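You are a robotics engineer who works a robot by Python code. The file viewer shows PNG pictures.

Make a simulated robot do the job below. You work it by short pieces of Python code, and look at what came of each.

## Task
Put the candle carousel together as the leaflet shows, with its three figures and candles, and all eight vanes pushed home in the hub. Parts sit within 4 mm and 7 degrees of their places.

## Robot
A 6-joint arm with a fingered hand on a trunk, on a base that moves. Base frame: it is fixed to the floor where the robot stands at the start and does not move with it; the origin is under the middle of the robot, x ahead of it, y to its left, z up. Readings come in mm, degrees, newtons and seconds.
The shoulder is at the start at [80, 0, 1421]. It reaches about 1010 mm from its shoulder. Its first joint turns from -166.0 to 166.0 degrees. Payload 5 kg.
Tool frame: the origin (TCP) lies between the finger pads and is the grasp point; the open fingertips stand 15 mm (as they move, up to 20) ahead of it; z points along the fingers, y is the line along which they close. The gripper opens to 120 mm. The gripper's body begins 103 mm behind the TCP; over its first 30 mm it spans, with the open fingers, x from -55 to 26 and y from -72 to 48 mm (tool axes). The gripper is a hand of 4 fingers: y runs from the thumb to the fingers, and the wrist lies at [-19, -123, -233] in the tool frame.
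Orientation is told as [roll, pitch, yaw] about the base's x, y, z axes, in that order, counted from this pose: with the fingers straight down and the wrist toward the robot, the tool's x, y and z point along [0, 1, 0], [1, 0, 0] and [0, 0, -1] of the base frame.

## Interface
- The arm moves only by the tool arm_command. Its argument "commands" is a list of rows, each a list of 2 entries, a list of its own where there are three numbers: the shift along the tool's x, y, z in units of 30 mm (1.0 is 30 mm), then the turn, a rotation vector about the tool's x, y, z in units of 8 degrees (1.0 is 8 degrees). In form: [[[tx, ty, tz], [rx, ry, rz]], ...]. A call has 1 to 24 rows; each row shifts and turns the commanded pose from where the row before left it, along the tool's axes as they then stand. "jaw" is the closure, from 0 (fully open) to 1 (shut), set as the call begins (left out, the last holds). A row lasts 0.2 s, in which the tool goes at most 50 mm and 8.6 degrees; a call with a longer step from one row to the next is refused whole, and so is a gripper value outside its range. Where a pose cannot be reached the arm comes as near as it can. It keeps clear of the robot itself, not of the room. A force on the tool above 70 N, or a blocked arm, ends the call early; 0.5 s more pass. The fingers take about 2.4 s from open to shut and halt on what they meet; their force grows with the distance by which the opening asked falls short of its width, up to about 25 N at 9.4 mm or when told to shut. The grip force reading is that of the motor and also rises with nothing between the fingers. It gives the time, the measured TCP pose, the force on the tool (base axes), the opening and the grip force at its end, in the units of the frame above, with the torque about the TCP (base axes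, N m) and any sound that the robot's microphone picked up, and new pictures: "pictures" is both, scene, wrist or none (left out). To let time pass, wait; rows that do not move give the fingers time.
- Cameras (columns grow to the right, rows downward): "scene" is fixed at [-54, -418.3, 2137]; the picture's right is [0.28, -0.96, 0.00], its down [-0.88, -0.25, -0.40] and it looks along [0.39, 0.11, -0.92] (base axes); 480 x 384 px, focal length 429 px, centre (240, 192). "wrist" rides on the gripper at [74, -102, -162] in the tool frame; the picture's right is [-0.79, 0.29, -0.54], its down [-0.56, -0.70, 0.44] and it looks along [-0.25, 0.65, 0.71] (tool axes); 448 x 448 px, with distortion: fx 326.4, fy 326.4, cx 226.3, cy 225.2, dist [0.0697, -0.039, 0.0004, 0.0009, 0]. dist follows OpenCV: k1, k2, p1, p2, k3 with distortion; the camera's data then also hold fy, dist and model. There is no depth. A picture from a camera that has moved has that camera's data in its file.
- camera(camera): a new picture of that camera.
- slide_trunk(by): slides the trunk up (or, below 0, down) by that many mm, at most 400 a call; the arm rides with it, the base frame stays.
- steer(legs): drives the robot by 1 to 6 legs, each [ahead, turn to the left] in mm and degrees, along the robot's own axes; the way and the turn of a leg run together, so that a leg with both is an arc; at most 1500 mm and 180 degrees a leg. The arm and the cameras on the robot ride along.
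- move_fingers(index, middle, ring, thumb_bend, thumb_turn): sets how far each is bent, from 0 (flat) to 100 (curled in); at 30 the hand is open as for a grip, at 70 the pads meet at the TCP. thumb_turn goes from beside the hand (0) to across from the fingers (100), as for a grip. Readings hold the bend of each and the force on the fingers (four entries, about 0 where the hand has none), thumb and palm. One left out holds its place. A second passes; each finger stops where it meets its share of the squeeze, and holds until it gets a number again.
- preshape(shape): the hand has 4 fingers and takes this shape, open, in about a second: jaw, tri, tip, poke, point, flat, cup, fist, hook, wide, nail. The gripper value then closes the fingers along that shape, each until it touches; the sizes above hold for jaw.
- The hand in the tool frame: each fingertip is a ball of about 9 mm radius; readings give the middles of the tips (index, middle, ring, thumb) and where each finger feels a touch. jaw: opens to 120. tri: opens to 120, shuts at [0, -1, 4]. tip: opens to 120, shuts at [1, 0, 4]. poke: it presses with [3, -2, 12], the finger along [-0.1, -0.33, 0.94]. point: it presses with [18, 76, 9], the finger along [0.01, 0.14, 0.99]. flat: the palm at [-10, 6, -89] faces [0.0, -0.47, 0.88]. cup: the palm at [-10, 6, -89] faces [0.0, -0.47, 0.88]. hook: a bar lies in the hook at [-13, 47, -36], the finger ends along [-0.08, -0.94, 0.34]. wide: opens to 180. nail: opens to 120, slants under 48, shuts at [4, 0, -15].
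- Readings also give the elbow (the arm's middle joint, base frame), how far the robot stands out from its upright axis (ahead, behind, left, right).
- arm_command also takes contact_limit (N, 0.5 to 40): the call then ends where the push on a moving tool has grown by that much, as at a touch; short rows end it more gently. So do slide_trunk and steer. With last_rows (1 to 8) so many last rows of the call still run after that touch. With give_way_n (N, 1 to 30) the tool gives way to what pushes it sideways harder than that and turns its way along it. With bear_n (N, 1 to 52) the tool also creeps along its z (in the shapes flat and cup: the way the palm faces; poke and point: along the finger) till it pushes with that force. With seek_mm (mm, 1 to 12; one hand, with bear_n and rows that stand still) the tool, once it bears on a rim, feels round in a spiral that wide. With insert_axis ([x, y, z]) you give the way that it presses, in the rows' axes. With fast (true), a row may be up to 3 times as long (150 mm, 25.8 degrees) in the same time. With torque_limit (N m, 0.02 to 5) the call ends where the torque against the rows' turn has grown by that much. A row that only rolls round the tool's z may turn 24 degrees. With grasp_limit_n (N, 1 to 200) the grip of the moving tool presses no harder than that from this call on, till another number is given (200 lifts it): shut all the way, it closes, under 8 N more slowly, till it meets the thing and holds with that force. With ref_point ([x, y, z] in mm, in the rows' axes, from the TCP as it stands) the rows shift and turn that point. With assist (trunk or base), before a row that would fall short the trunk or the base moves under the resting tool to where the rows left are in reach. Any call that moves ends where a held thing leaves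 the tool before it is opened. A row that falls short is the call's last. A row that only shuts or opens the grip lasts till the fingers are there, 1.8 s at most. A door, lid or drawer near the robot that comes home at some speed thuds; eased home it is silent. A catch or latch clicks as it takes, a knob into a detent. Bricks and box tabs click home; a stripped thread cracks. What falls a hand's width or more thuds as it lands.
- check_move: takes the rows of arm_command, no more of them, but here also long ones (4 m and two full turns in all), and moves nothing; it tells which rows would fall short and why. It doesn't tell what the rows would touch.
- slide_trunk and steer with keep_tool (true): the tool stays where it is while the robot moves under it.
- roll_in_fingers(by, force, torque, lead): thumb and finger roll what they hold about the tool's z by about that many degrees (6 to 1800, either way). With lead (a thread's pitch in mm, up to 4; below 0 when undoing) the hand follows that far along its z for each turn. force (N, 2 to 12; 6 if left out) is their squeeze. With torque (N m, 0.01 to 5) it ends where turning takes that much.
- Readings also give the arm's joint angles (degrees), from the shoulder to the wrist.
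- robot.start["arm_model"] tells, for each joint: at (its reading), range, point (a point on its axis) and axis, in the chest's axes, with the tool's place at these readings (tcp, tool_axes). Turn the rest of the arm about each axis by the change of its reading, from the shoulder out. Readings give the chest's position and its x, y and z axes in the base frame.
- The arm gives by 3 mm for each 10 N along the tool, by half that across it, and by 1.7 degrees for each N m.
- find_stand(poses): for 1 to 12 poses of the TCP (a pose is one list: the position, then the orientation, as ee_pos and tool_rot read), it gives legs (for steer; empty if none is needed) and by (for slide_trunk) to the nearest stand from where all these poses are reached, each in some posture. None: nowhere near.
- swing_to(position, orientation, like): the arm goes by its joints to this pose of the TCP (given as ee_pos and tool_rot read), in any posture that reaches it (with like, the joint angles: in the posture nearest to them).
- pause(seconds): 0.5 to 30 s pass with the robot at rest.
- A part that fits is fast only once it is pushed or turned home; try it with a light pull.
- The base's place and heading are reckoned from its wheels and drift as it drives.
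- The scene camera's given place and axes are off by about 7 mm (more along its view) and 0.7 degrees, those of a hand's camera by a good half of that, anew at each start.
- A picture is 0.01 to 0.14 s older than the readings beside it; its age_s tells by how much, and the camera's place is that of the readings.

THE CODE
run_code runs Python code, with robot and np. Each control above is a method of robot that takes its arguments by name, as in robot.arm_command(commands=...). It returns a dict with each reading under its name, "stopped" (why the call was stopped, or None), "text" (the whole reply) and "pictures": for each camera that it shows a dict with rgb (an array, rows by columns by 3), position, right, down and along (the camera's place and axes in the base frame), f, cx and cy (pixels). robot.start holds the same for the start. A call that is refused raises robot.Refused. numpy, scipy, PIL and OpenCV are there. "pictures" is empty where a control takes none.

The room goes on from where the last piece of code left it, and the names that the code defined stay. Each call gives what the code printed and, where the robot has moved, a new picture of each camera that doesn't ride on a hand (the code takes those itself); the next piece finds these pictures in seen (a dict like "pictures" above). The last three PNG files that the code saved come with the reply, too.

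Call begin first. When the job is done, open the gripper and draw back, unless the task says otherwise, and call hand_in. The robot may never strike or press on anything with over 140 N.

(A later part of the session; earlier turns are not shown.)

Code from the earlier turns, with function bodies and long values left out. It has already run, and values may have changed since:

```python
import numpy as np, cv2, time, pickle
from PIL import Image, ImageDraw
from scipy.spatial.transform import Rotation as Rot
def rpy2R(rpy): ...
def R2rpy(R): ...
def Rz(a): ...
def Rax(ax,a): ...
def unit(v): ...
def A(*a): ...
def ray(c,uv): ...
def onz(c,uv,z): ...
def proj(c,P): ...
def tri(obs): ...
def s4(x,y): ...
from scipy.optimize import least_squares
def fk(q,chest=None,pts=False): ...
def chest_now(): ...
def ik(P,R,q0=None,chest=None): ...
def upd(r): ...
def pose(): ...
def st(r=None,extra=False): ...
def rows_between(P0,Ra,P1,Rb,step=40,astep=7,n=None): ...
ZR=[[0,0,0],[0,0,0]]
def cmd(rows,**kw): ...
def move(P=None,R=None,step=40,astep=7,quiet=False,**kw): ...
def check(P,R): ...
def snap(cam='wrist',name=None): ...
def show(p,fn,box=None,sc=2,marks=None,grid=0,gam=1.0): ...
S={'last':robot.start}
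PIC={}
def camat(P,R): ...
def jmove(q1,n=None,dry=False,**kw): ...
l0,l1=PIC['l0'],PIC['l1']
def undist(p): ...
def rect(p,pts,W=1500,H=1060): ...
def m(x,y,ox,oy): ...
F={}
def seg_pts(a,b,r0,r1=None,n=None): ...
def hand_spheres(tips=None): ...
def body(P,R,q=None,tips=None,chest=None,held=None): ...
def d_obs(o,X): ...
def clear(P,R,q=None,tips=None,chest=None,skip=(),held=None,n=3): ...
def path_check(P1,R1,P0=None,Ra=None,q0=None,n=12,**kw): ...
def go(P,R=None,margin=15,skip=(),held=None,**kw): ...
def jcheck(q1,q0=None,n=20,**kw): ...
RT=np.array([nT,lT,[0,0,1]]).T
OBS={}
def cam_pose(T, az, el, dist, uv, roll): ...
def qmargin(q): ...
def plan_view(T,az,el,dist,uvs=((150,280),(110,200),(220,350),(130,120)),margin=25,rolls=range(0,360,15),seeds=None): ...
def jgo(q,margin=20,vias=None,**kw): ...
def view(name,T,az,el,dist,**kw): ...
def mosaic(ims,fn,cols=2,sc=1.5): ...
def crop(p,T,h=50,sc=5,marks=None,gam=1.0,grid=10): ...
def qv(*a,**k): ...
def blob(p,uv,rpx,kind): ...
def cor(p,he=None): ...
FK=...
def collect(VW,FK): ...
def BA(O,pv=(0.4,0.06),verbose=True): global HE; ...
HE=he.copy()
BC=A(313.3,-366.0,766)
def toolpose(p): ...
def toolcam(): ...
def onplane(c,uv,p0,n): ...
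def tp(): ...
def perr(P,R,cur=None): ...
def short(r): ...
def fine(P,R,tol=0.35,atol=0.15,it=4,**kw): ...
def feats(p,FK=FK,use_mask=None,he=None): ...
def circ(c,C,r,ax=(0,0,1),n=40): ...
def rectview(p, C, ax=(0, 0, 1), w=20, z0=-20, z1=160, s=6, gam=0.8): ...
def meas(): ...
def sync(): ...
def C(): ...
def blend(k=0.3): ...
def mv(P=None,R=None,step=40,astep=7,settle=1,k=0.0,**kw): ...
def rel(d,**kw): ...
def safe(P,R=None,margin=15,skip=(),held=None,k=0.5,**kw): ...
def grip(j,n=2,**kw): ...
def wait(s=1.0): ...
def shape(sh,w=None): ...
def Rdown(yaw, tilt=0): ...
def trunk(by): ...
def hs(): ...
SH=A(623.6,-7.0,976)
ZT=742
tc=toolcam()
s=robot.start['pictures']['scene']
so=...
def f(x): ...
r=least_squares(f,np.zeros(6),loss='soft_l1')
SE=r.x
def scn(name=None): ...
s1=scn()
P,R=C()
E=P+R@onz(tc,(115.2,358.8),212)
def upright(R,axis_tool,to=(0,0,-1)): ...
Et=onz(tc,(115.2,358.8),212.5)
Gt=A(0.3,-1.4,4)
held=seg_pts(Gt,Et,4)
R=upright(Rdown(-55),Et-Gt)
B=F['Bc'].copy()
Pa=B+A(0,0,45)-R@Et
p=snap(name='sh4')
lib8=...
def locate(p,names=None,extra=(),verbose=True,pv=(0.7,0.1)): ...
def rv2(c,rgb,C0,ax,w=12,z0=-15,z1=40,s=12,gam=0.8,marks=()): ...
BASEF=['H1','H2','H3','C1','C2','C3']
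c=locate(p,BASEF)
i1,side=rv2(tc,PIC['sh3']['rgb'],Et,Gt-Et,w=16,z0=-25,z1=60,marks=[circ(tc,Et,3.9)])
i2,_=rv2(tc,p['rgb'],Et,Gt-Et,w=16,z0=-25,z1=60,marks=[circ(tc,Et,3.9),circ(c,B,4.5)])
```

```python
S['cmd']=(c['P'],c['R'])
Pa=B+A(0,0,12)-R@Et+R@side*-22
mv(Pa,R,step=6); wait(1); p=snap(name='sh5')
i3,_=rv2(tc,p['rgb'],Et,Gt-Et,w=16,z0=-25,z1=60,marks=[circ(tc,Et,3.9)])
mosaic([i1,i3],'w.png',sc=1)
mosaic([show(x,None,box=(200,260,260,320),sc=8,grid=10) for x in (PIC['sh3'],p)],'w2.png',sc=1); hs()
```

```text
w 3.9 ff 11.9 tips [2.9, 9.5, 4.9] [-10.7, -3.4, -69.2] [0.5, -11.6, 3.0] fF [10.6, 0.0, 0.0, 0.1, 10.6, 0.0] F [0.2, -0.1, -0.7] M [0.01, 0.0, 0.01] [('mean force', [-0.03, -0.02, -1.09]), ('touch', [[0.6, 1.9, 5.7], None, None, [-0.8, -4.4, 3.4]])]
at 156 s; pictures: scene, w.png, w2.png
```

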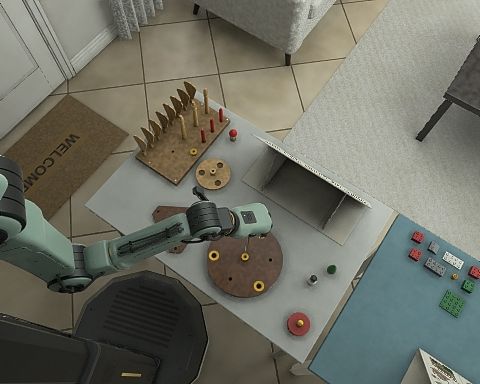

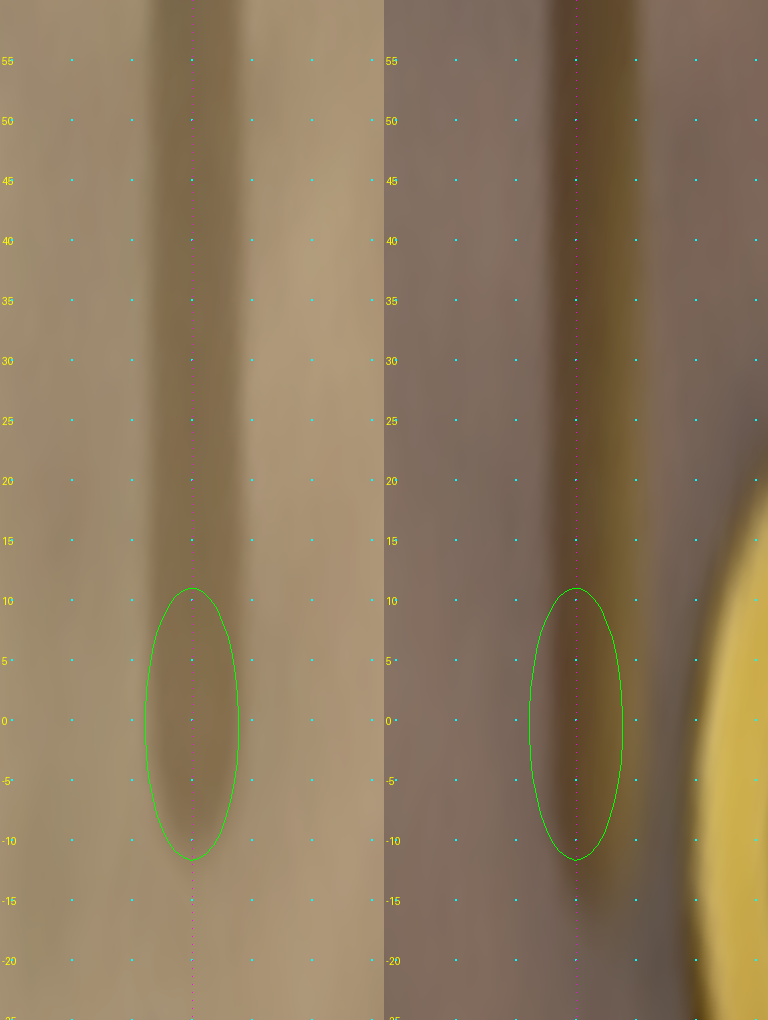

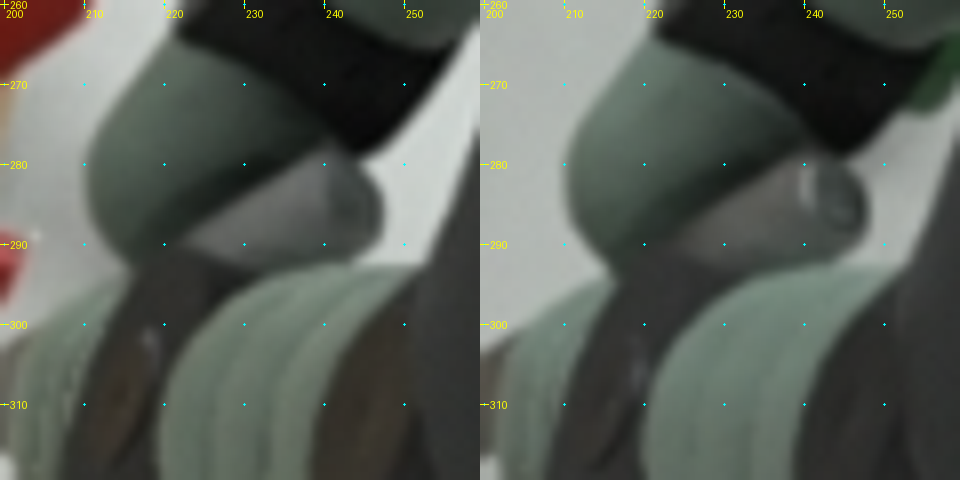

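```python
Et=Et+A(-0.34,-2.3,0)
mv(B+A(0,0,6)-R@Et,R,step=6); wait(1); p=snap(); c=locate(p,BASEF); S['cmd']=(c['P'],c['R'])
mv(B+A(0,0,4)-R@Et,R,step=3); wait(1); p=snap(); c=locate(p,BASEF); print(c['P']+c['R']@Et-B)
i2,_=rv2(tc,p['rgb'],Et,Gt-Et,w=16,z0=-25,z1=40,marks=[circ(tc,Et,3.9),circ(c,B,4.5)])
r=rel((0,0,-16),step=1.5,contact_limit=2.5); wait(1); hs(); print('end rel. bearing top',meas()[0]+R@Et-B)
p=snap(); c=locate(p,BASEF)
i3,_=rv2(tc,p['rgb'],Et,Gt-Et,w=16,z0=-25,z1=40,marks=[circ(tc,Et,3.9),circ(c,B,4.5)])
mosaic([i2,i3],'w.png',sc=1)
```

```text
locate [ 0.28  0.66  0.28 -0.09  0.06  0.01] {'H1': 0.04, 'H2': 0.13, 'C1': 0.21, 'C3': 0.06} dP [ 0.4  -0.39  0.35] dR [0.05 0.15 0.37]
locate [ 0.41  0.44  0.17 -0.02  0.05 -0.07] {'H1': 0.11, 'H2': 0.07, 'C1': 0.17, 'C3': 0.08} dP [ 0.6   0.35 -0.09] dR [-0.13 -0.23 -0.01]
[ 1.44 -0.14  3.89]
t 161.2 pos [314.8, -369.1, 995.6] rot [0.0, -1.8, -55.0] F [-0.4, -0.1, 0.2] M [0.03, 0.01, -0.02] w 3.4 ff 11.9 stop: stopped in row 5: the force on the tool changed by as much as was asked; the commanded pose now lies on the row's line, as far along as the tool got
    touch : [[1.1, 3.6, 5.6], None, None, [0.0, -3.4, 3.6]]
    stopped in row 5 : the force on the tool changed by as much as was asked; the commanded pose now lies on the row's line, as far along as the tool got
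w 3.4 ff 12.0 tips [1.0, 9.7, 4.8] [-10.7, -3.4, -69.2] [1.0, -11.2, 3.7] fF [10.7, 0.0, 0.0, 0.1, 10.4, 0.0] F [1.1, -0.3, 0.3] M [-0.02, -0.02, 0.02] [('mean force', [0.1, -0.01, -0.09]), ('touch', [[1.3, 3.6, 4.8], None, None, [-0.4, -3.6, 3.0]])]
end rel. bearing top [-0.52  0.13  0.1 ]
locate [ 0.17 -0.31  0.22  0.04  0.04  0.03] {'H1': 0.05, 'H2': 0.14, 'C1': 0.19, 'C3': 0.05} dP [ 0.41 -0.41 -0.39] dR [ 0.02 -0.02  0.  ]
at 162 s; pictures: scene, w.png
```

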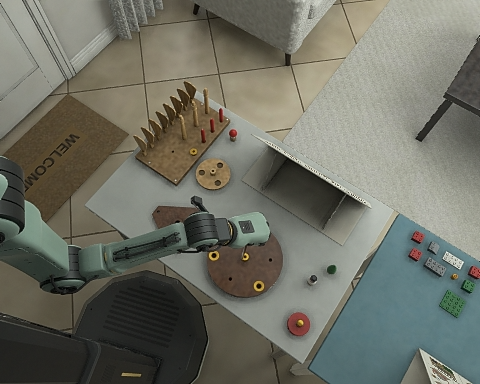

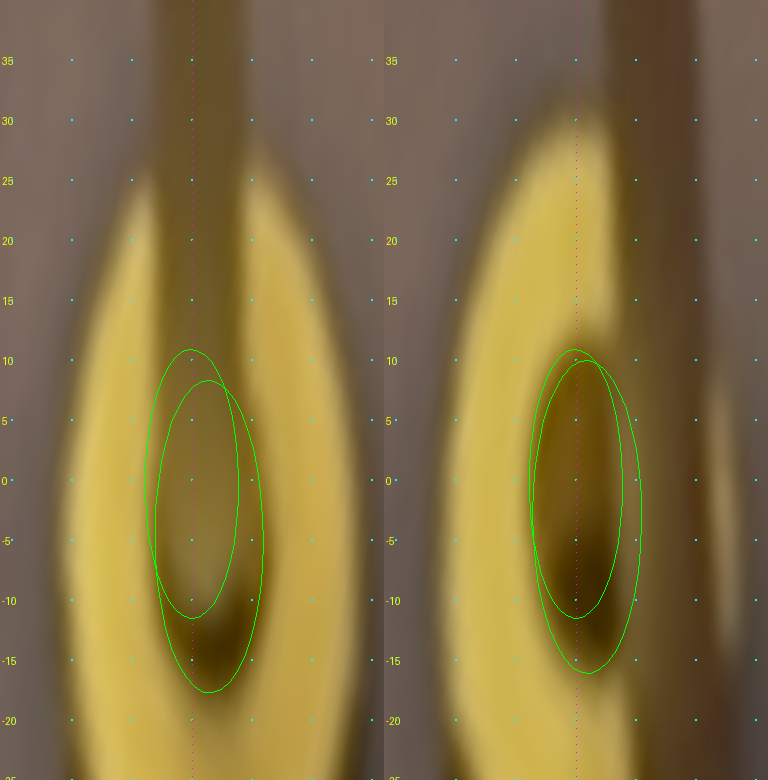

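```python
PIC['sh6']=p
a=show(p,None,box=(90,335,140,385),sc=12,grid=5,gam=.7)
S['cmd']=(c['P'],c['R'])
rel((0,0,10),step=3); wait(2); hs(); p=snap(name='sh7'); c=locate(p,BASEF)
b=show(p,None,box=(90,335,140,385),sc=12,grid=5,gam=.7,marks=[circ(tc,Et,3.9)])
mosaic([a,b],'w.png',sc=1)
```

```text
w 4.3 ff 12.2 tips [3.2, 8.4, 5.0] [-10.7, -3.4, -69.2] [1.0, -11.2, 3.7] fF [11.1, 0.1, 0.0, 0.1, 11.2, 0.0] F [0.3, -0.1, -1.0] M [-0.01, 0.02, -0.04] [('mean force', [-0.15, 0.1, -0.61]), ('touch', [[1.2, 4.7, 3.3], None, None, [-0.8, -4.1, 3.7]])]
locate [ 0.25  0.24 -0.14 -0.03  0.02 -0.03] {'H1': 0.1, 'H2': 0.15, 'C1': 0.19, 'C3': 0.06} dP [ 0.03 -0.24 -0.92] dR [-0.06 -0.    0.  ]
at 165 s; pictures: scene, w.png
```

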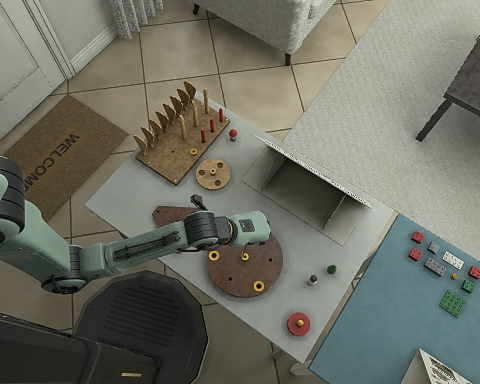

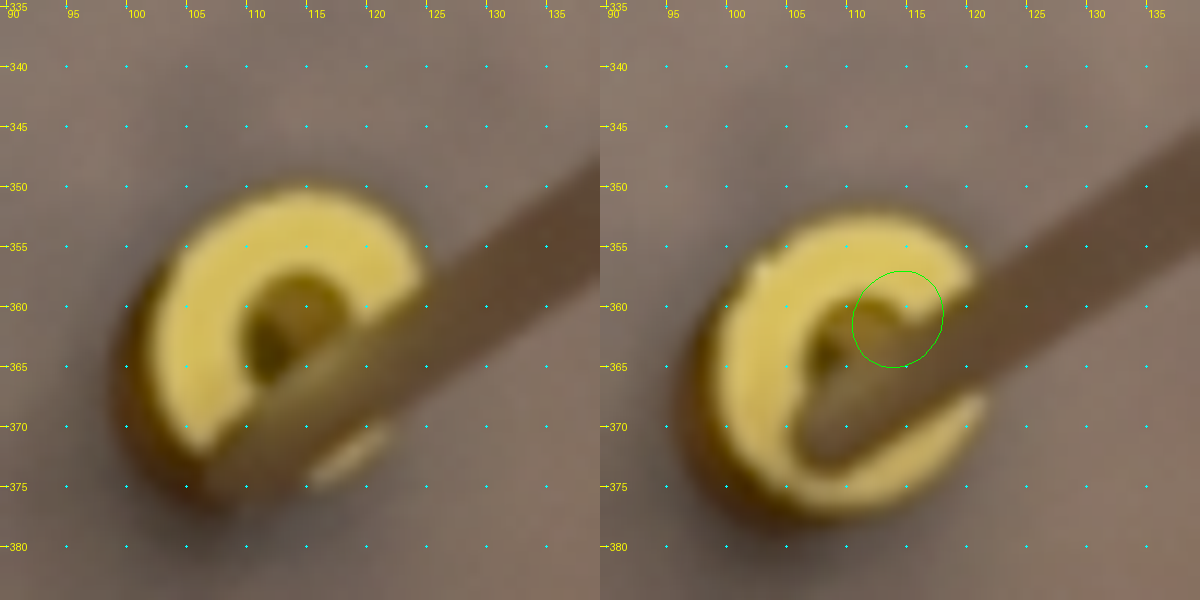

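```python
S['cmd']=(c['P'],c['R'])
rel((0,0,8),step=4)
grip(1.0,n=3,grasp_limit_n=18); wait(1.5); hs()
Et=onz(tc,(108.7,370),213.5); print(Et)
R=upright(Rdown(-55),Et-Gt)
mv(B+A(0,0,15)-R@Et+R@side*-30,R,step=5,astep=1); wait(1.5); p=snap(name='sh8'); hs()
i3,side=rv2(tc,p['rgb'],Et,Gt-Et,w=16,z0=-35,z1=40,marks=[circ(tc,Et,3.9)]); print(side)
mosaic([i3,show(p,None,box=(85,345,135,400),sc=16,grid=5,gam=.7,marks=[circ(tc,Et,3.9)])],'w.png',sc=1)
```

```text
w 0.1 ff 17.7 tips [2.7, 4.4, 5.1] [-10.3, -3.7, -64.3] [-2.4, -7.3, 2.8] fF [0.1, 0.2, 0.0, 0.0, 0.0, 0.1] F [-0.3, -0.7, 0.2] M [-0.03, -0.02, 0.03] [('mean force', [-0.11, -0.08, -0.17])]
[  0.94 -18.39 213.5 ]
t 169.0 pos [316.4, -369.6, 1013.9] rot [0.1, -1.7, -55.1] F [-0.3, -0.7, 1.0] M [-0.02, -0.02, 0.0] w 0.1 ff 18.0 stop: stopped in row 1: the held thing left the tool; the commanded pose is now the measured one
    stopped in row 1 : the held thing left the tool; the commanded pose is now the measured one
w 0.1 ff 17.9 tips [2.7, 4.4, 5.1] [-11.2, -2.8, -69.6] [-2.4, -7.3, 2.8] fF [0.1, 0.0, 0.0, 0.0, 0.0, 0.0] F [0.4, -0.6, -0.2] M [0.01, 0.03, 0.06] [('mean force', [-0.12, 0.02, 0.09])]
[-0.84 -0.54 -0.04]
at 170 s; pictures: scene, w.png
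```

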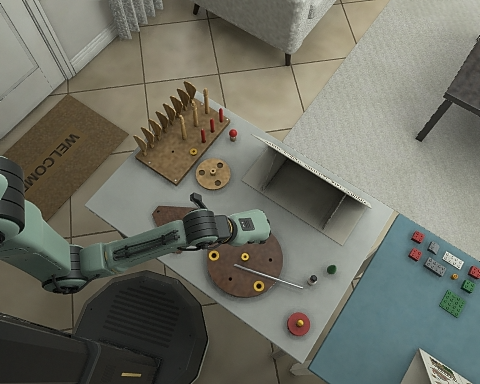

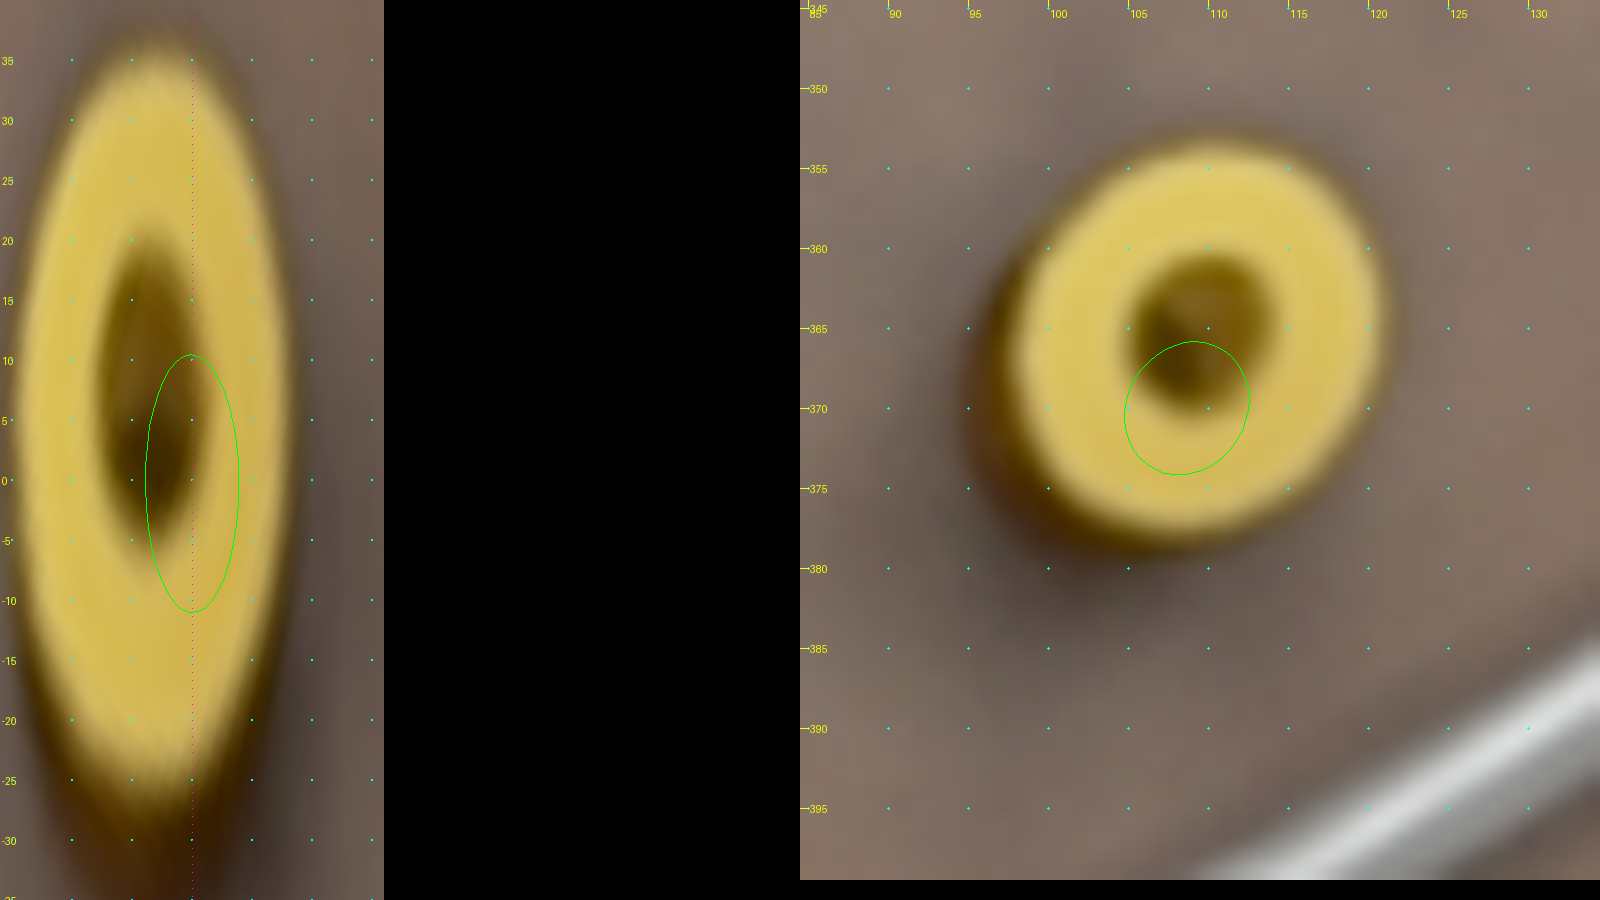

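```python
LOG=['shaft slipped out of the pinch ~2-3 cm above the base and toppled onto the base']
sync(); wait(2)
s1=scn('s_drop'); show(s1,'s.png',box=(195,210,345,345),sc=8,grid=10)
upd(robot.preshape(shape='flat'))
a=qv('d1',A(250,-450,770),110,65,290,uvs=((170,300),(140,260),(170,340)))
b=qv('d2',A(250,-450,770),170,55,290,uvs=((170,300),(140,260),(170,340)))
mosaic([show(x,None,sc=1.7,grid=20) for x in (a,b) if x is not None],'w.png',sc=1)
```

```text
d1 (array([ 85.94,  -4.62,   0.  ,  92.01,  15.42, -56.49, -11.11]), (140, 260), 300, (59.0, 'hub', 'f1')) None
d2 (array([103.42,  21.34,   0.  ,  39.05,  63.54, -68.65, -49.63]), (170, 340), 240, (28.8, 'hub', 'f2')) None
at 179 s; pictures: scene, s.png, w.png
```

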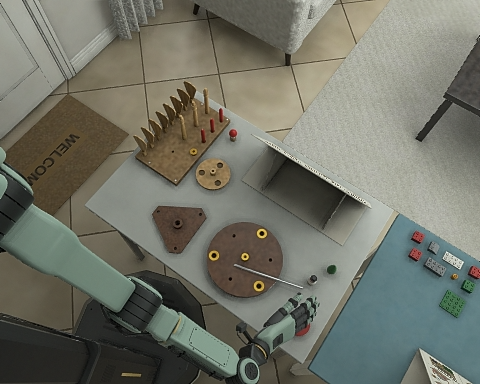

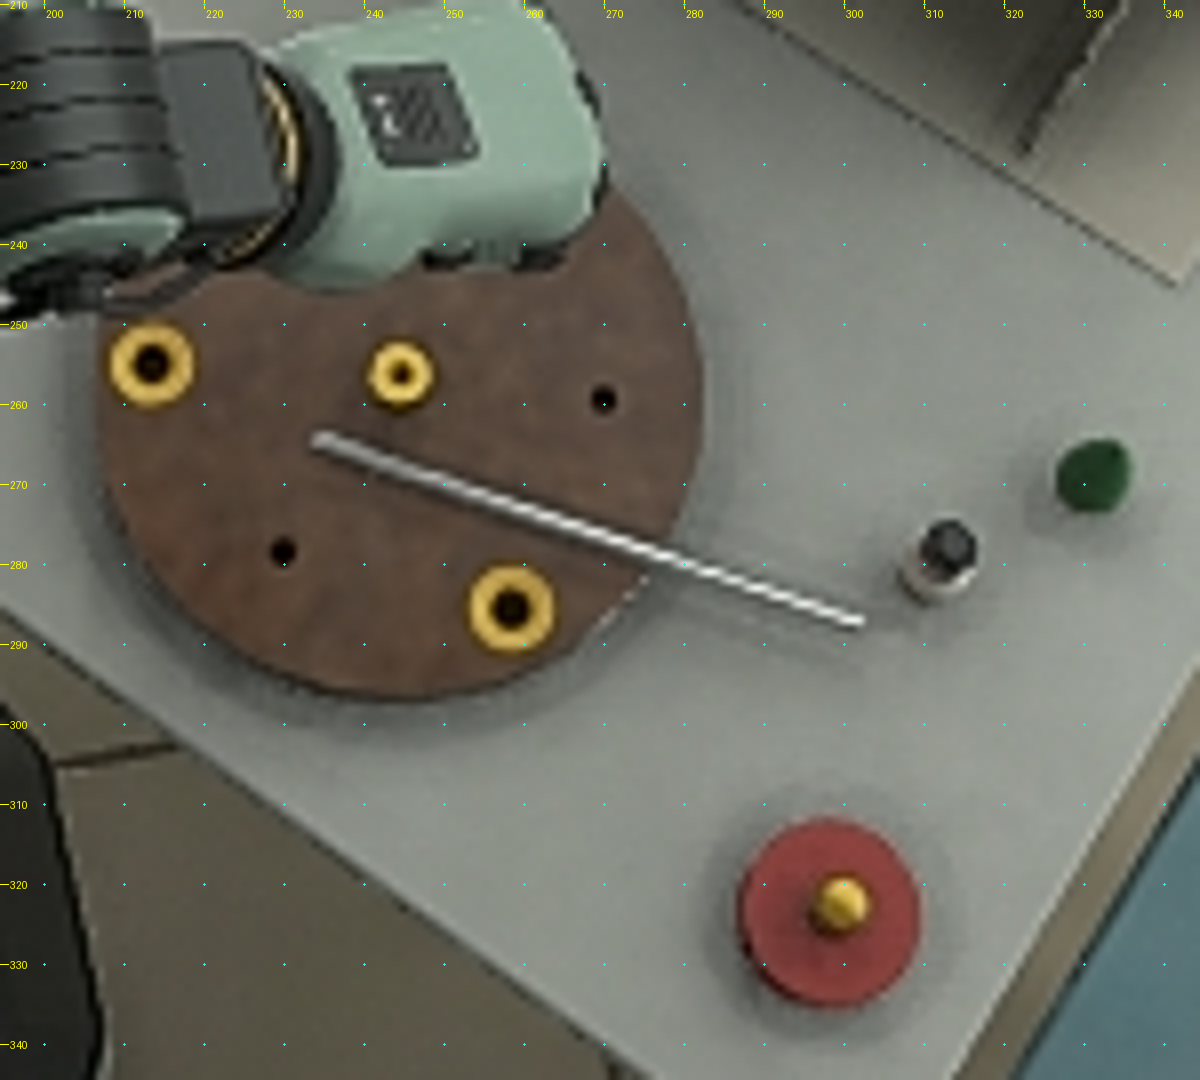

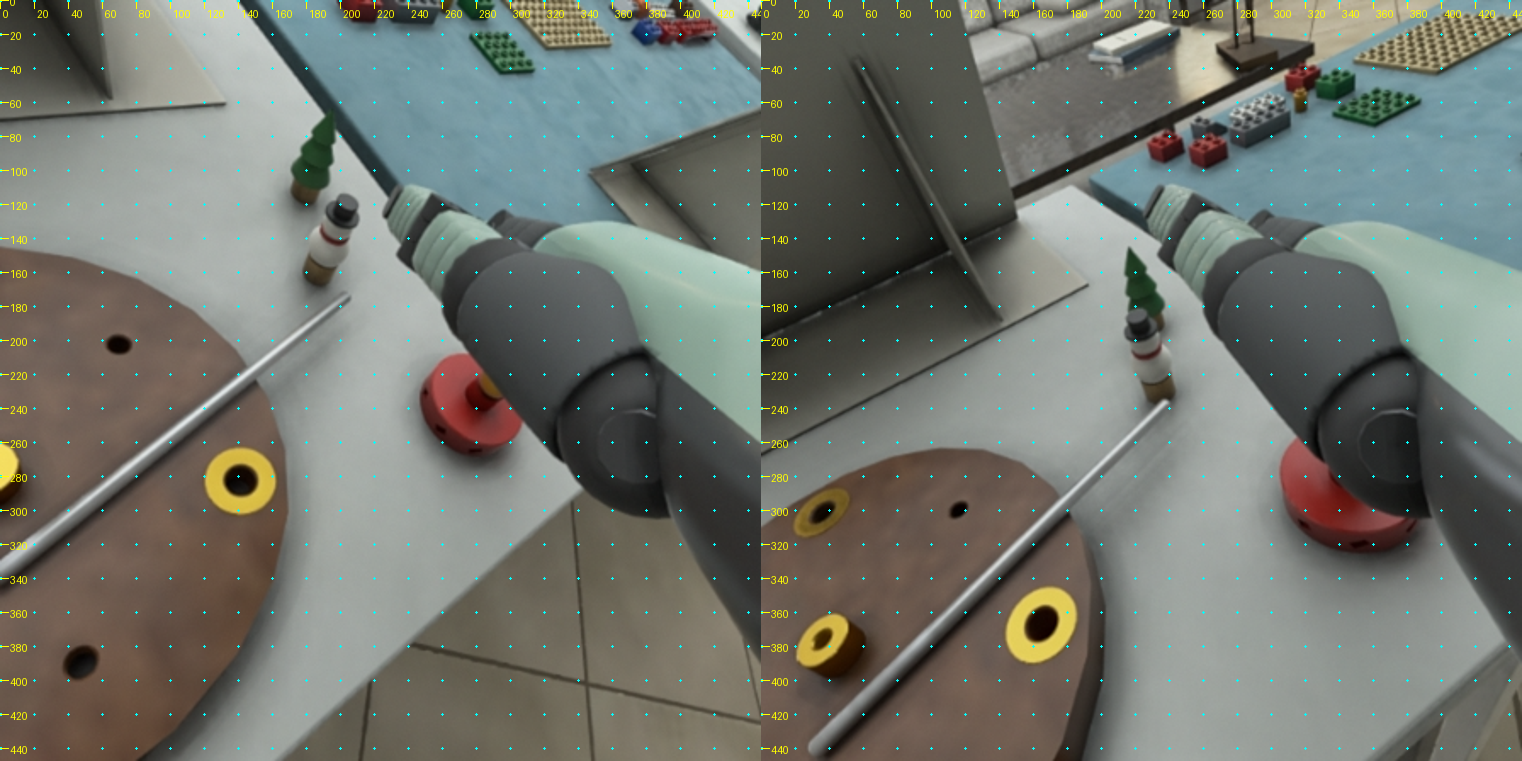

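```python
sync(); ca=locate(PIC['d1'],BASEF); cb=locate(PIC['d2'],BASEF)
print(tri([(ca,(204.3,173.7)),(cb,(238.7,235.7))]))
ET=onz(ca,(204.3,173.7),770); ET2=onz(cb,(238.7,235.7),770); EB=onz(cb,(33,440),770); print(ET,ET2,EB,np.linalg.norm(ET-EB),onz(PIC['s_drop'],(233.5,264),770))
ET=(ET+ET2)/2; u=unit(ET-EB)
t=np.arange(100,200); rr=np.linalg.norm((EB+t[:,None]*u-BC)[:,:2],axis=1); print('edge',t[np.argmin(abs(rr-122))], np.linalg.norm((onz(ca,(169,300),766)-BC)[:2]))
mosaic([show(PIC['d1'],None,box=(170,150,230,210),sc=9,grid=10,marks=[proj(ca,[EB,ET])]),show(PIC['d2'],None,box=(10,388,70,448),sc=9,grid=10,marks=[proj(cb,[EB,ET])])],'w.png',sc=1)
yaw=np.degrees(np.arctan2(-u[0],u[1])); print(u,yaw)
G=EB+u*170; Rp=Rdown(yaw)
def iks(P,R,n=14,chest=None):
    out=[]; rng=np.random.default_rng(1)
    az=-np.degrees(np.arctan2(P[1],P[0]-80))
    for i in range(n):
        q0=[az,10,0,80,rng.uniform(-150,150),rng.choice([-60,60]),rng.uniform(-160,160)]
        q,e=ik(P,R,q0,chest)
        if e<.5 and not any(np.abs(q-o).max()<2 for o in out): out.append(q)
    return out
for h in (0,100,200): print(h,iks(G+A(0,0,h),Rp))
def Rside(az): 
    z=A(np.cos(np.radians(az)),np.sin(np.radians(az)),0); x=A(0,0,1); return np.array([x,np.cross(z,x),z]).T
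for az in (-90,-60,-30,0,30,60): print(az,iks(B+A(0,0,175),Rside(az)))
```

```text
locate [ 1.18  0.36 -0.09 -0.02  0.04 -0.08] {'H2': 0.12, 'C3': 0.19} dP [-5.04 54.3  11.76] dR [-9.23 37.45 -7.67]
locate [-1.36 -0.12  0.04  0.02 -0.06  0.05] {'H2': 0.29, 'C1': 0.14, 'C3': 0.04} dP [ 0.94  0.66 -0.06] dR [ 0.1  -0.11  0.02]
(array([ 267.51, -569.29,  772.67]), [array([ 0.1, -0.3]), array([-0. ,  0.3])])
[ 267.96 -571.31  770.  ] [ 269.87 -571.34  770.  ] [ 280.19 -341.3   770.  ] 230.33088753432267 [ 281.56 -337.94  770.  ]
edge 140 126.18417654488609
[-0.05 -1.    0.  ] 177.19402752439504
0 []
100 [array([ 57.62,  38.53,   0.  ,  30.92, 150.49,  92.53, -50.  ]), array([ 57.62,  38.5 ,   0.  ,  30.97, -29.51, -92.54, 130.  ])]
200 [array([ 57.62,  31.77,   0.  ,  60.68, 147.86, 112.36, -62.01]), array([  57.62,   31.76,    0.  ,   60.69,  -32.14, -112.35,  118.  ])]
-90 [array([ 20.42,  11.94,   0.  ,  43.42,  99.58, 103.59,  35.77]), array([  20.43,   11.93,    0.  ,   43.44,  -80.42, -103.58, -144.23])]
-60 [array([24.64, -9.2 ,  0.  , 68.41, 80.73, 74.92, 32.01]), array([  24.67,   -9.22,    0.  ,   68.42,  -99.29,  -74.9 , -147.98])]
-30 [array([  57.05,  -18.75,    0.  ,   75.82, -162.15,  -34.26, -104.93]), array([ 57.01, -18.74,   0.  ,  75.78,  17.94,  34.3 ,  75.  ])]
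0 [array([ 90.05,  -9.56,   0.  ,  68.76, 111.07, -58.92, -36.75]), array([ 90.07,  -9.55,   0.  ,  68.72, -68.92,  58.95, 143.22])]
30 [array([ 94.64,  11.33,   0.  ,  44.36,  91.33, -88.04, -34.36]), array([ 94.65,  11.36,   0.  ,  44.29, -88.67,  88.06, 145.6 ])]
60 []
at 179 s; pictures: w.png
```

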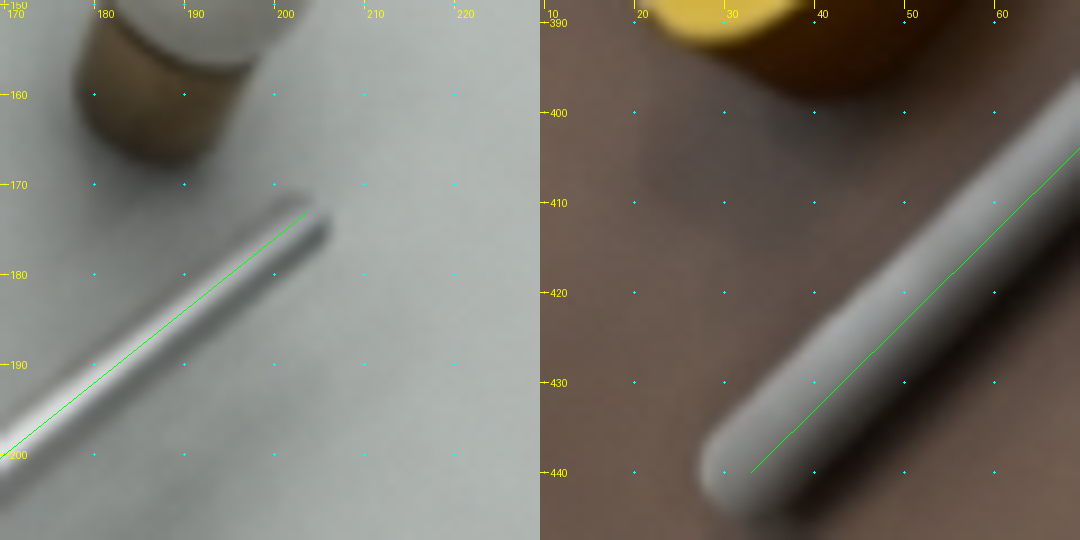

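```python
OBS['base']=('cyl',BC,126,ZT,767); OBS['table']=('box',A(490,-310,ZT-20),RT,A(330,460,20))
for k,n,r,h in [('snow','snowtop',13,808),('tree','treetop',15,816),('hub','hubtop',36,792)]: OBS[k]=('cyl',F[n],r,ZT,h)
a_=F['ltop']; b_=onz(cor(l0),(155.5,23.5),a_[2]); c_=onz(cor(l1),(90.7,346.3),744); print(a_,b_,c_)
u_=unit(b_-a_); v_=unit((c_-a_)-u_*((c_-a_)@u_)); OBS['leaflet']=('box',(a_+b_)/2+v_*150,np.array([u_,v_,np.cross(u_,v_)]).T,A(213,152,4))
G=EB+u*172; tips=[[11,21,5],[-11,21,5],[-33,-8,-66],[0,-22,3]]
cp,cR=chest_now(); ch=(cp-A(0,0,110),cR)
q1,e=ik(G+A(0,0,3),Rp,[57,38,0,31,-30,-92,130],ch); print(q1,e,clear(G+A(0,0,3),Rp,q1,tips,ch,n=4))
held=seg_pts((-172,0,3),(58,0,3),4)
qa,e=ik(G+A(0,0,200),Rp,q1); print(qa,e)
for az in (0,15,30):
    qb,e=ik(B+A(0,0,260),Rside(az),[90,0,0,60,100,-70,-35]); print(az,qb,e,jcheck(qb,qa,tips=tips,held=held))
    qc,e=ik(B+A(0,0,135),Rside(az),qb); print('  ',qc,e,clear(B+A(0,0,135),Rside(az),qc,tips))
qb,e=ik(B+A(0,0,260),Rside(10),[90,0,0,60,100,-70,-35])
for t in np.linspace(0,1,9):
    P,R=fk(qa+(qb-qa)*t); print(P,P+R@A(-172,0,3),R[2])
```

```text
[ 632.12 -290.11 1007.93] [ 492.1  -686.04 1007.93] [ 773.38 -341.83  744.  ]
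[ 57.73  36.97   0.    36.29 -29.69 -95.78 128.03] 1.4609085152677773e-13 [(13.6, 'base', 'f1'), (17.0, 'table', 'f0'), (39.4, 'hub', 'f0'), (51.2, 'snow', 'th')]
[  57.73   32.06    0.     60.16  -32.13 -112.1   118.03] 2.4110280238683557e-13
0 [ 90.04 -15.94   0.    90.45 101.37 -54.6  -19.15] 3.556879497180138e-13 (36.9, 'base', 'held', 0.65)
   [ 90.05  -4.7    0.    55.15 115.59 -62.39 -45.96] 6.670650681865224e-13 [(90.8, 'base', 'palm'), (95.7, 'bearing', 'f2'), (113.3, 'table', 'palm')]
15 [ 94.48  -7.08   0.    82.8   94.45 -73.04 -14.97] 8.02740504488211e-12 (52.1, 'base', 'held', 0.75)
   [ 94.49   5.69   0.    42.89 101.79 -76.96 -42.8 ] 1.6849272636593122e-13 [(90.8, 'base', 'palm'), (95.7, 'bearing', 'f2'), (113.3, 'table', 'palm')]
30 [ 94.63   2.8    0.    72.2   90.61 -87.71 -15.04] 8.983055597403882e-13 (67.6, 'base', 'held', 0.8)
   [ 94.67  24.48   0.    11.94  91.82 -88.17 -53.68] 3.6132242243335346 [(90.8, 'base', 'palm'), (95.6, 'bearing', 'f2'), (113.3, 'table', 'palm')]
[ 271.77 -513.1   970.  ] [ 280.19 -341.3   967.  ] [ 0. -0. -1.]
[ 287.38 -469.03  911.55] [ 253.16 -303.83  945.17] [-0.21 -0.3  -0.93]
[ 310.51 -424.85  881.13] [ 230.98 -276.61  917.09] [-0.22 -0.6  -0.77]
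[ 334.81 -387.81  876.1 ] [ 222.65 -257.52  882.06] [-0.04 -0.82 -0.57]
[ 354.51 -362.04  891.35] [ 233.75 -247.77  847.16] [ 0.25 -0.89 -0.39]
[ 365.05 -348.74  920.95] [ 262.06 -251.76  823.06] [ 0.56 -0.79 -0.25]
[ 363.15 -346.96  959.24] [ 296.46 -273.88  818.51] [ 0.82 -0.56 -0.15]
[ 346.41 -354.11 1001.22] [ 320.   -314.2   835.99] [ 0.96 -0.27 -0.07]
[ 313.35 -366.24 1042.31] [ 316.3  -365.72  870.31] [ 1.  0. -0.]
at 179 s; pictures: none, as the robot has not moved
```

```python
lib9 = r'''
def run_path(ps,step=35,astep=6.3,settle=1,**kw):
    Pc,Rc=C(); rows=[]
    for i,(P,R) in enumerate(ps):
        if i==len(ps)-1 or np.linalg.norm(P-Pc)>step or np.degrees(Rot.from_matrix(Rc.T@R).magnitude())>astep:
            rows+=rows_between(Pc,Rc,P,R,step=45,astep=8); Pc,Rc=P,R
    rows+=[ZR]*settle; S['cmd']=(Pc.copy(),Rc.copy())
    while rows:
        r=cmd(rows[:24],**kw); rows=rows[24:]
        if r['stopped'] or short(r): sync(); st(r,True); raise RuntimeError('path stopped or short')
    return r
def jmove(q1,step=35,astep=6.3,lift=0,**kw):
    q0=np.array(S['last']['joint angles'],float); q1=np.array(q1,float); ps=[]
    for t in np.linspace(0,1,301)[1:]:
        P,R=fk(q0+(q1-q0)*t); ps.append((P+A(0,0,lift*np.sin(np.pi*t)),R))
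    r=run_path(ps,step,astep,**kw); blend(.7); return r
def jgo(q,margin=20,step=35,astep=6.3,**kw):
    q0=np.array(S['last']['joint angles']); w=jcheck(q,**kw)
    if w[0]>=margin: return jmove(q,step,astep)
    def lifted(qq,h):
        P,R=fk(qq); q2,e=ik(P+A(0,0,h),R,qq); return q2
    for ha,hb in ((0,60),(60,0),(60,60),(0,120),(120,0),(120,120),(180,180),(240,240)):
        qa,qb=lifted(q0,ha),lifted(np.array(q),hb)
        if min(qa[1],qb[1])<-16 or min(qmargin(qa),qmargin(qb))<1.5: continue
        ws=[jcheck(qa,q0,**kw),jcheck(qb,qa,**kw),jcheck(q,qb,**kw)]
        if min(x[0] for x in ws)>=margin:
            if ha: jmove(qa,step,astep)
            r=jmove(qb,step,astep)
            return jmove(q,step,astep) if hb else r
    raise RuntimeError('no clear path %s'%(w,))
def Q(): return np.array(S['last']['joint angles'],float)
'''
open('lib9.py','w').write(lib9); exec(lib9)
OBS['rod']=('box',(EB+ET)/2,np.array([u,np.cross([0,0,1],u),[0,0,1]]).T,A(116,4,4))
sync(); safe(C()[0]+A(0,0,100),margin=20); shape('tri',40)
qa,e=ik(G+A(0,0,170),Rp,q1); print(jcheck(qa)); jgo(qa); st(None,True)
trunk(-110); safe(G+A(0,0,35),Rp,margin=8); safe(G+A(0,0,35),Rp,margin=8); wait(.5)
p=snap(name='d3'); c=locate(p,BASEF); st(None,True)
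show(p,'w.png',sc=2.5,marks=[proj(c,EB+u*np.linspace(0,230,20)[:,None]),proj(c,G)],grid=20)
```

```text
(73.3, 'rod', 'f0', 0.55)
t 189.3 pos [273.1, -512.4, 939.7] rot [-0.1, 0.0, 177.5] F [0.1, -0.4, 0.0] M [-0.04, -0.02, 0.02] w 40.1 ff 0.0 stop: None
   q [57.5, 33.0, 0.0, 53.6, -30.9, -107.3, 121.2] elbow [215.0, -215.1, 1233.7] tips [[10.7, 28.7, 5.2], [-10.3, 29.2, 4.3], [-33.1, -7.8, -66.9], [-0.3, -30.2, 2.1]] fF [0.1, 0.0, 0.1, 0.1, 0.0, 0.0] bend [56.0, 56.0, 95.0, 56.0, 100.0]
    mean force : [-0.11, 0.05, 0.26]
locate [ 0.23 -0.33  0.03  0.04  0.02 -0.02] {'H3': 0.03} dP [-0.88 -0.03 -0.58] dR [ 0.05 -0.02 -0.12]
t 192.9 pos [272.6, -512.4, 804.2] rot [-0.2, 0.2, 176.8] F [-0.6, -0.9, 0.8] M [-0.01, 0.02, 0.03] w 40.1 ff 0.0 stop: None
   q [57.8, 34.3, 0.0, 46.7, -30.1, -102.7, 124.3] elbow [219.1, -220.4, 1127.3] tips [[10.7, 28.7, 5.2], [-10.3, 29.2, 4.3], [-33.1, -7.8, -66.9], [-0.3, -30.2, 2.1]] fF [0.0, 0.0, 0.0, 0.0, 0.0, 0.0] bend [56.0, 56.0, 95.0, 56.0, 100.0]
    mean force : [0.03, -0.12, 0.07]
at 193 s; pictures: scene, w.png
```

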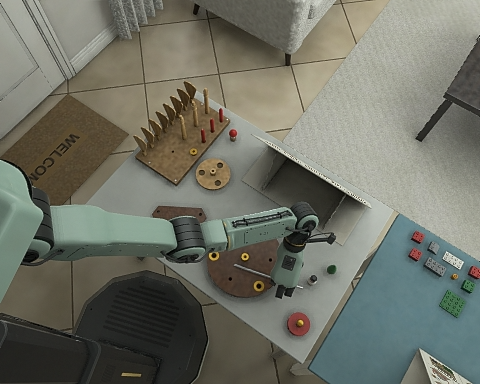

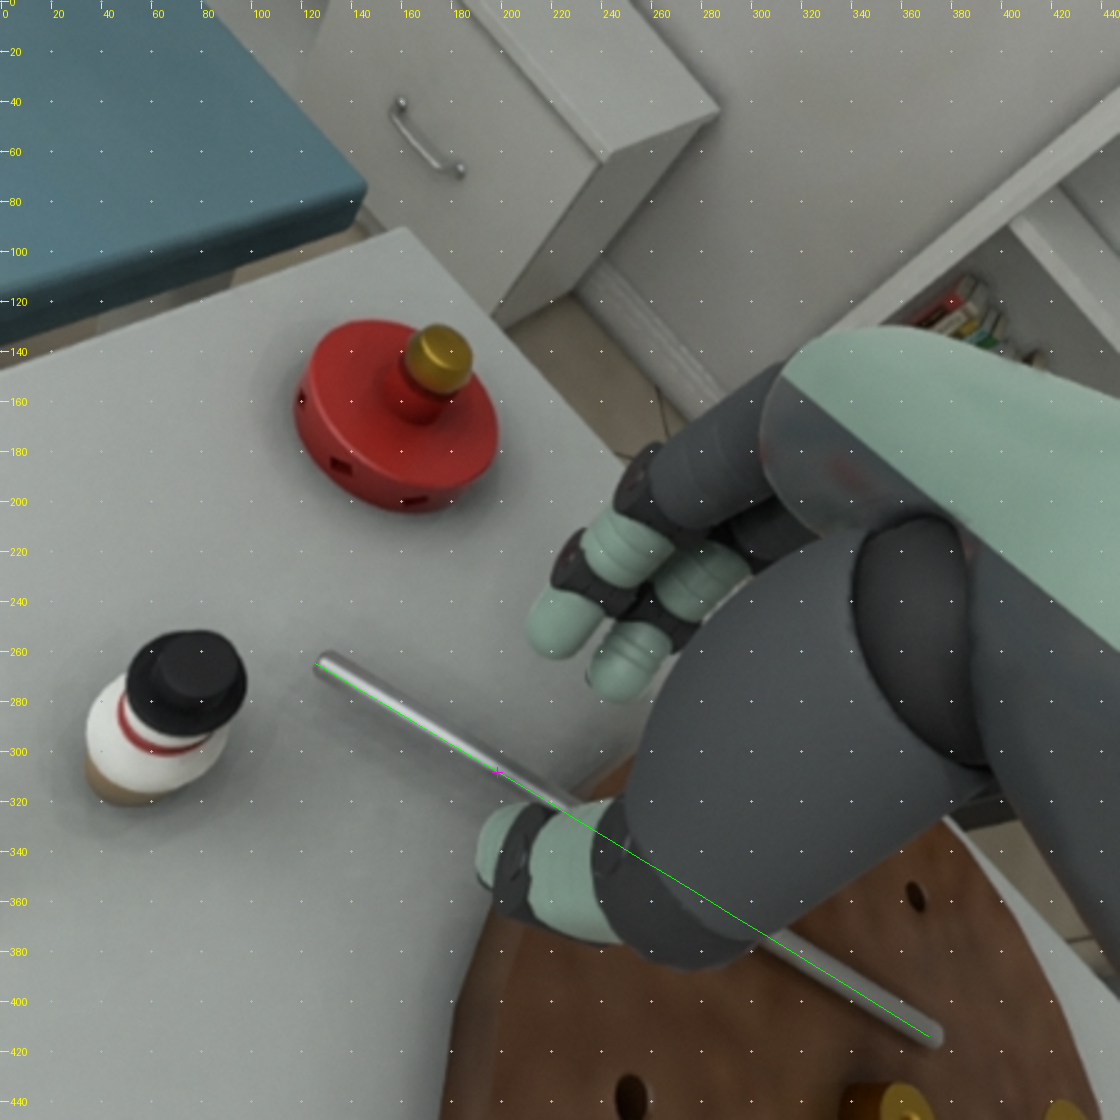

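```python
S['cmd']=(c['P'],c['R']); grip(0.78); wait(.5)
Pg=G+A(0,0,2.2)+Rp@A(0,1.2,0)
r=mv(Pg,Rp,step=8,contact_limit=4); wait(.5); print(meas()[0]-Pg)
p0=snap(name='d4')
r=grip(1.0,n=3,grasp_limit_n=12); wait(1.5); hs()
p=snap(name='d5'); mk=[proj(tc,[(x,0,2.2) for x in np.linspace(-172,58,20)])]
mosaic([show(x,None,box=(130,220,430,440),sc=2.6,marks=mk,grid=20) for x in (p0,p)],'w.png',sc=1)
```

```text
[0.71 0.69 0.56]
w 4.3 ff 12.3 tips [10.9, 8.2, 4.1] [-11.6, 7.7, 4.5] [-0.8, -13.4, 3.4] fF [5.3, 5.7, 0.0, 0.0, 11.0, 0.1] F [-0.5, -0.9, 0.3] M [0.01, 0.02, -0.01] [('mean force', [0.13, -0.02, -0.02]), ('touch', [[10.9, 1.6, 1.5], [-12.1, 0.6, 1.6], None, [-0.5, -5.8, 2.5]])]
at 200 s; pictures: scene, w.png
```

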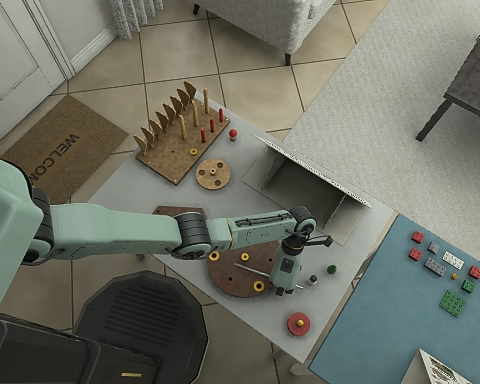

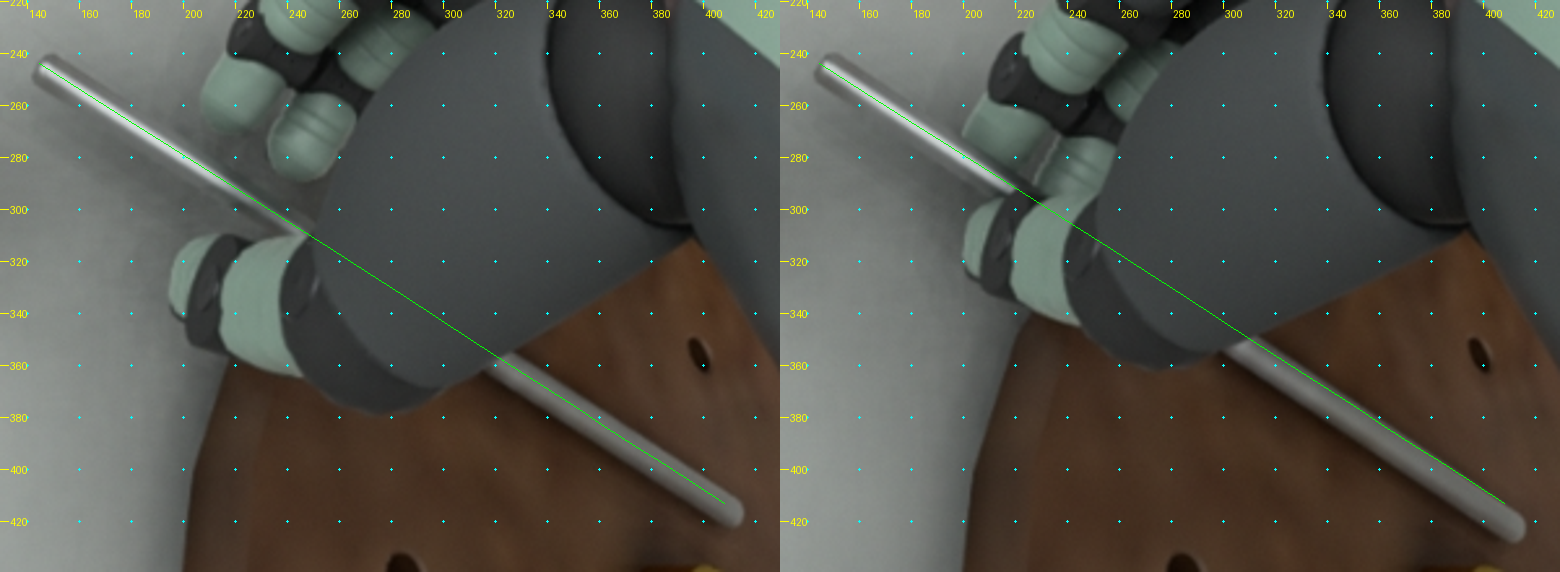

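```python
rel((0,0,12),step=2); wait(1); hs(); p1=snap()
wait(3); hs(); p2=snap()
mosaic([show(x,None,box=(130,220,440,448),sc=2.5,marks=mk,grid=20) for x in (p1,p2)],'w.png',sc=1)
```

```text
w 4.1 ff 12.2 tips [10.9, 8.2, 4.1] [-11.5, 8.9, 5.3] [-0.8, -13.4, 3.4] fF [5.2, 5.7, 0.0, 0.0, 11.0, 0.0] F [0.0, -0.1, -0.3] M [-0.04, -0.04, 0.01] [('mean force', [-0.07, 0.0, -0.66]), ('touch', [[10.9, 2.1, 2.5], [-11.6, 2.5, 2.7], None, [0.7, -6.3, 1.7]])]
w 4.2 ff 12.1 tips [11.4, 8.2, 3.6] [-12.4, 8.1, 4.1] [-0.8, -13.4, 3.4] fF [5.0, 6.4, 0.0, 0.0, 11.4, 0.1] F [-0.6, -0.3, -0.6] M [-0.05, 0.02, 0.02] [('mean force', [0.04, -0.07, -0.79]), ('touch', [[11.6, 2.4, 1.3], [-12.0, 1.5, 2.4], None, [0.4, -6.1, 2.2]])]
at 206 s; pictures: scene, w.png
```

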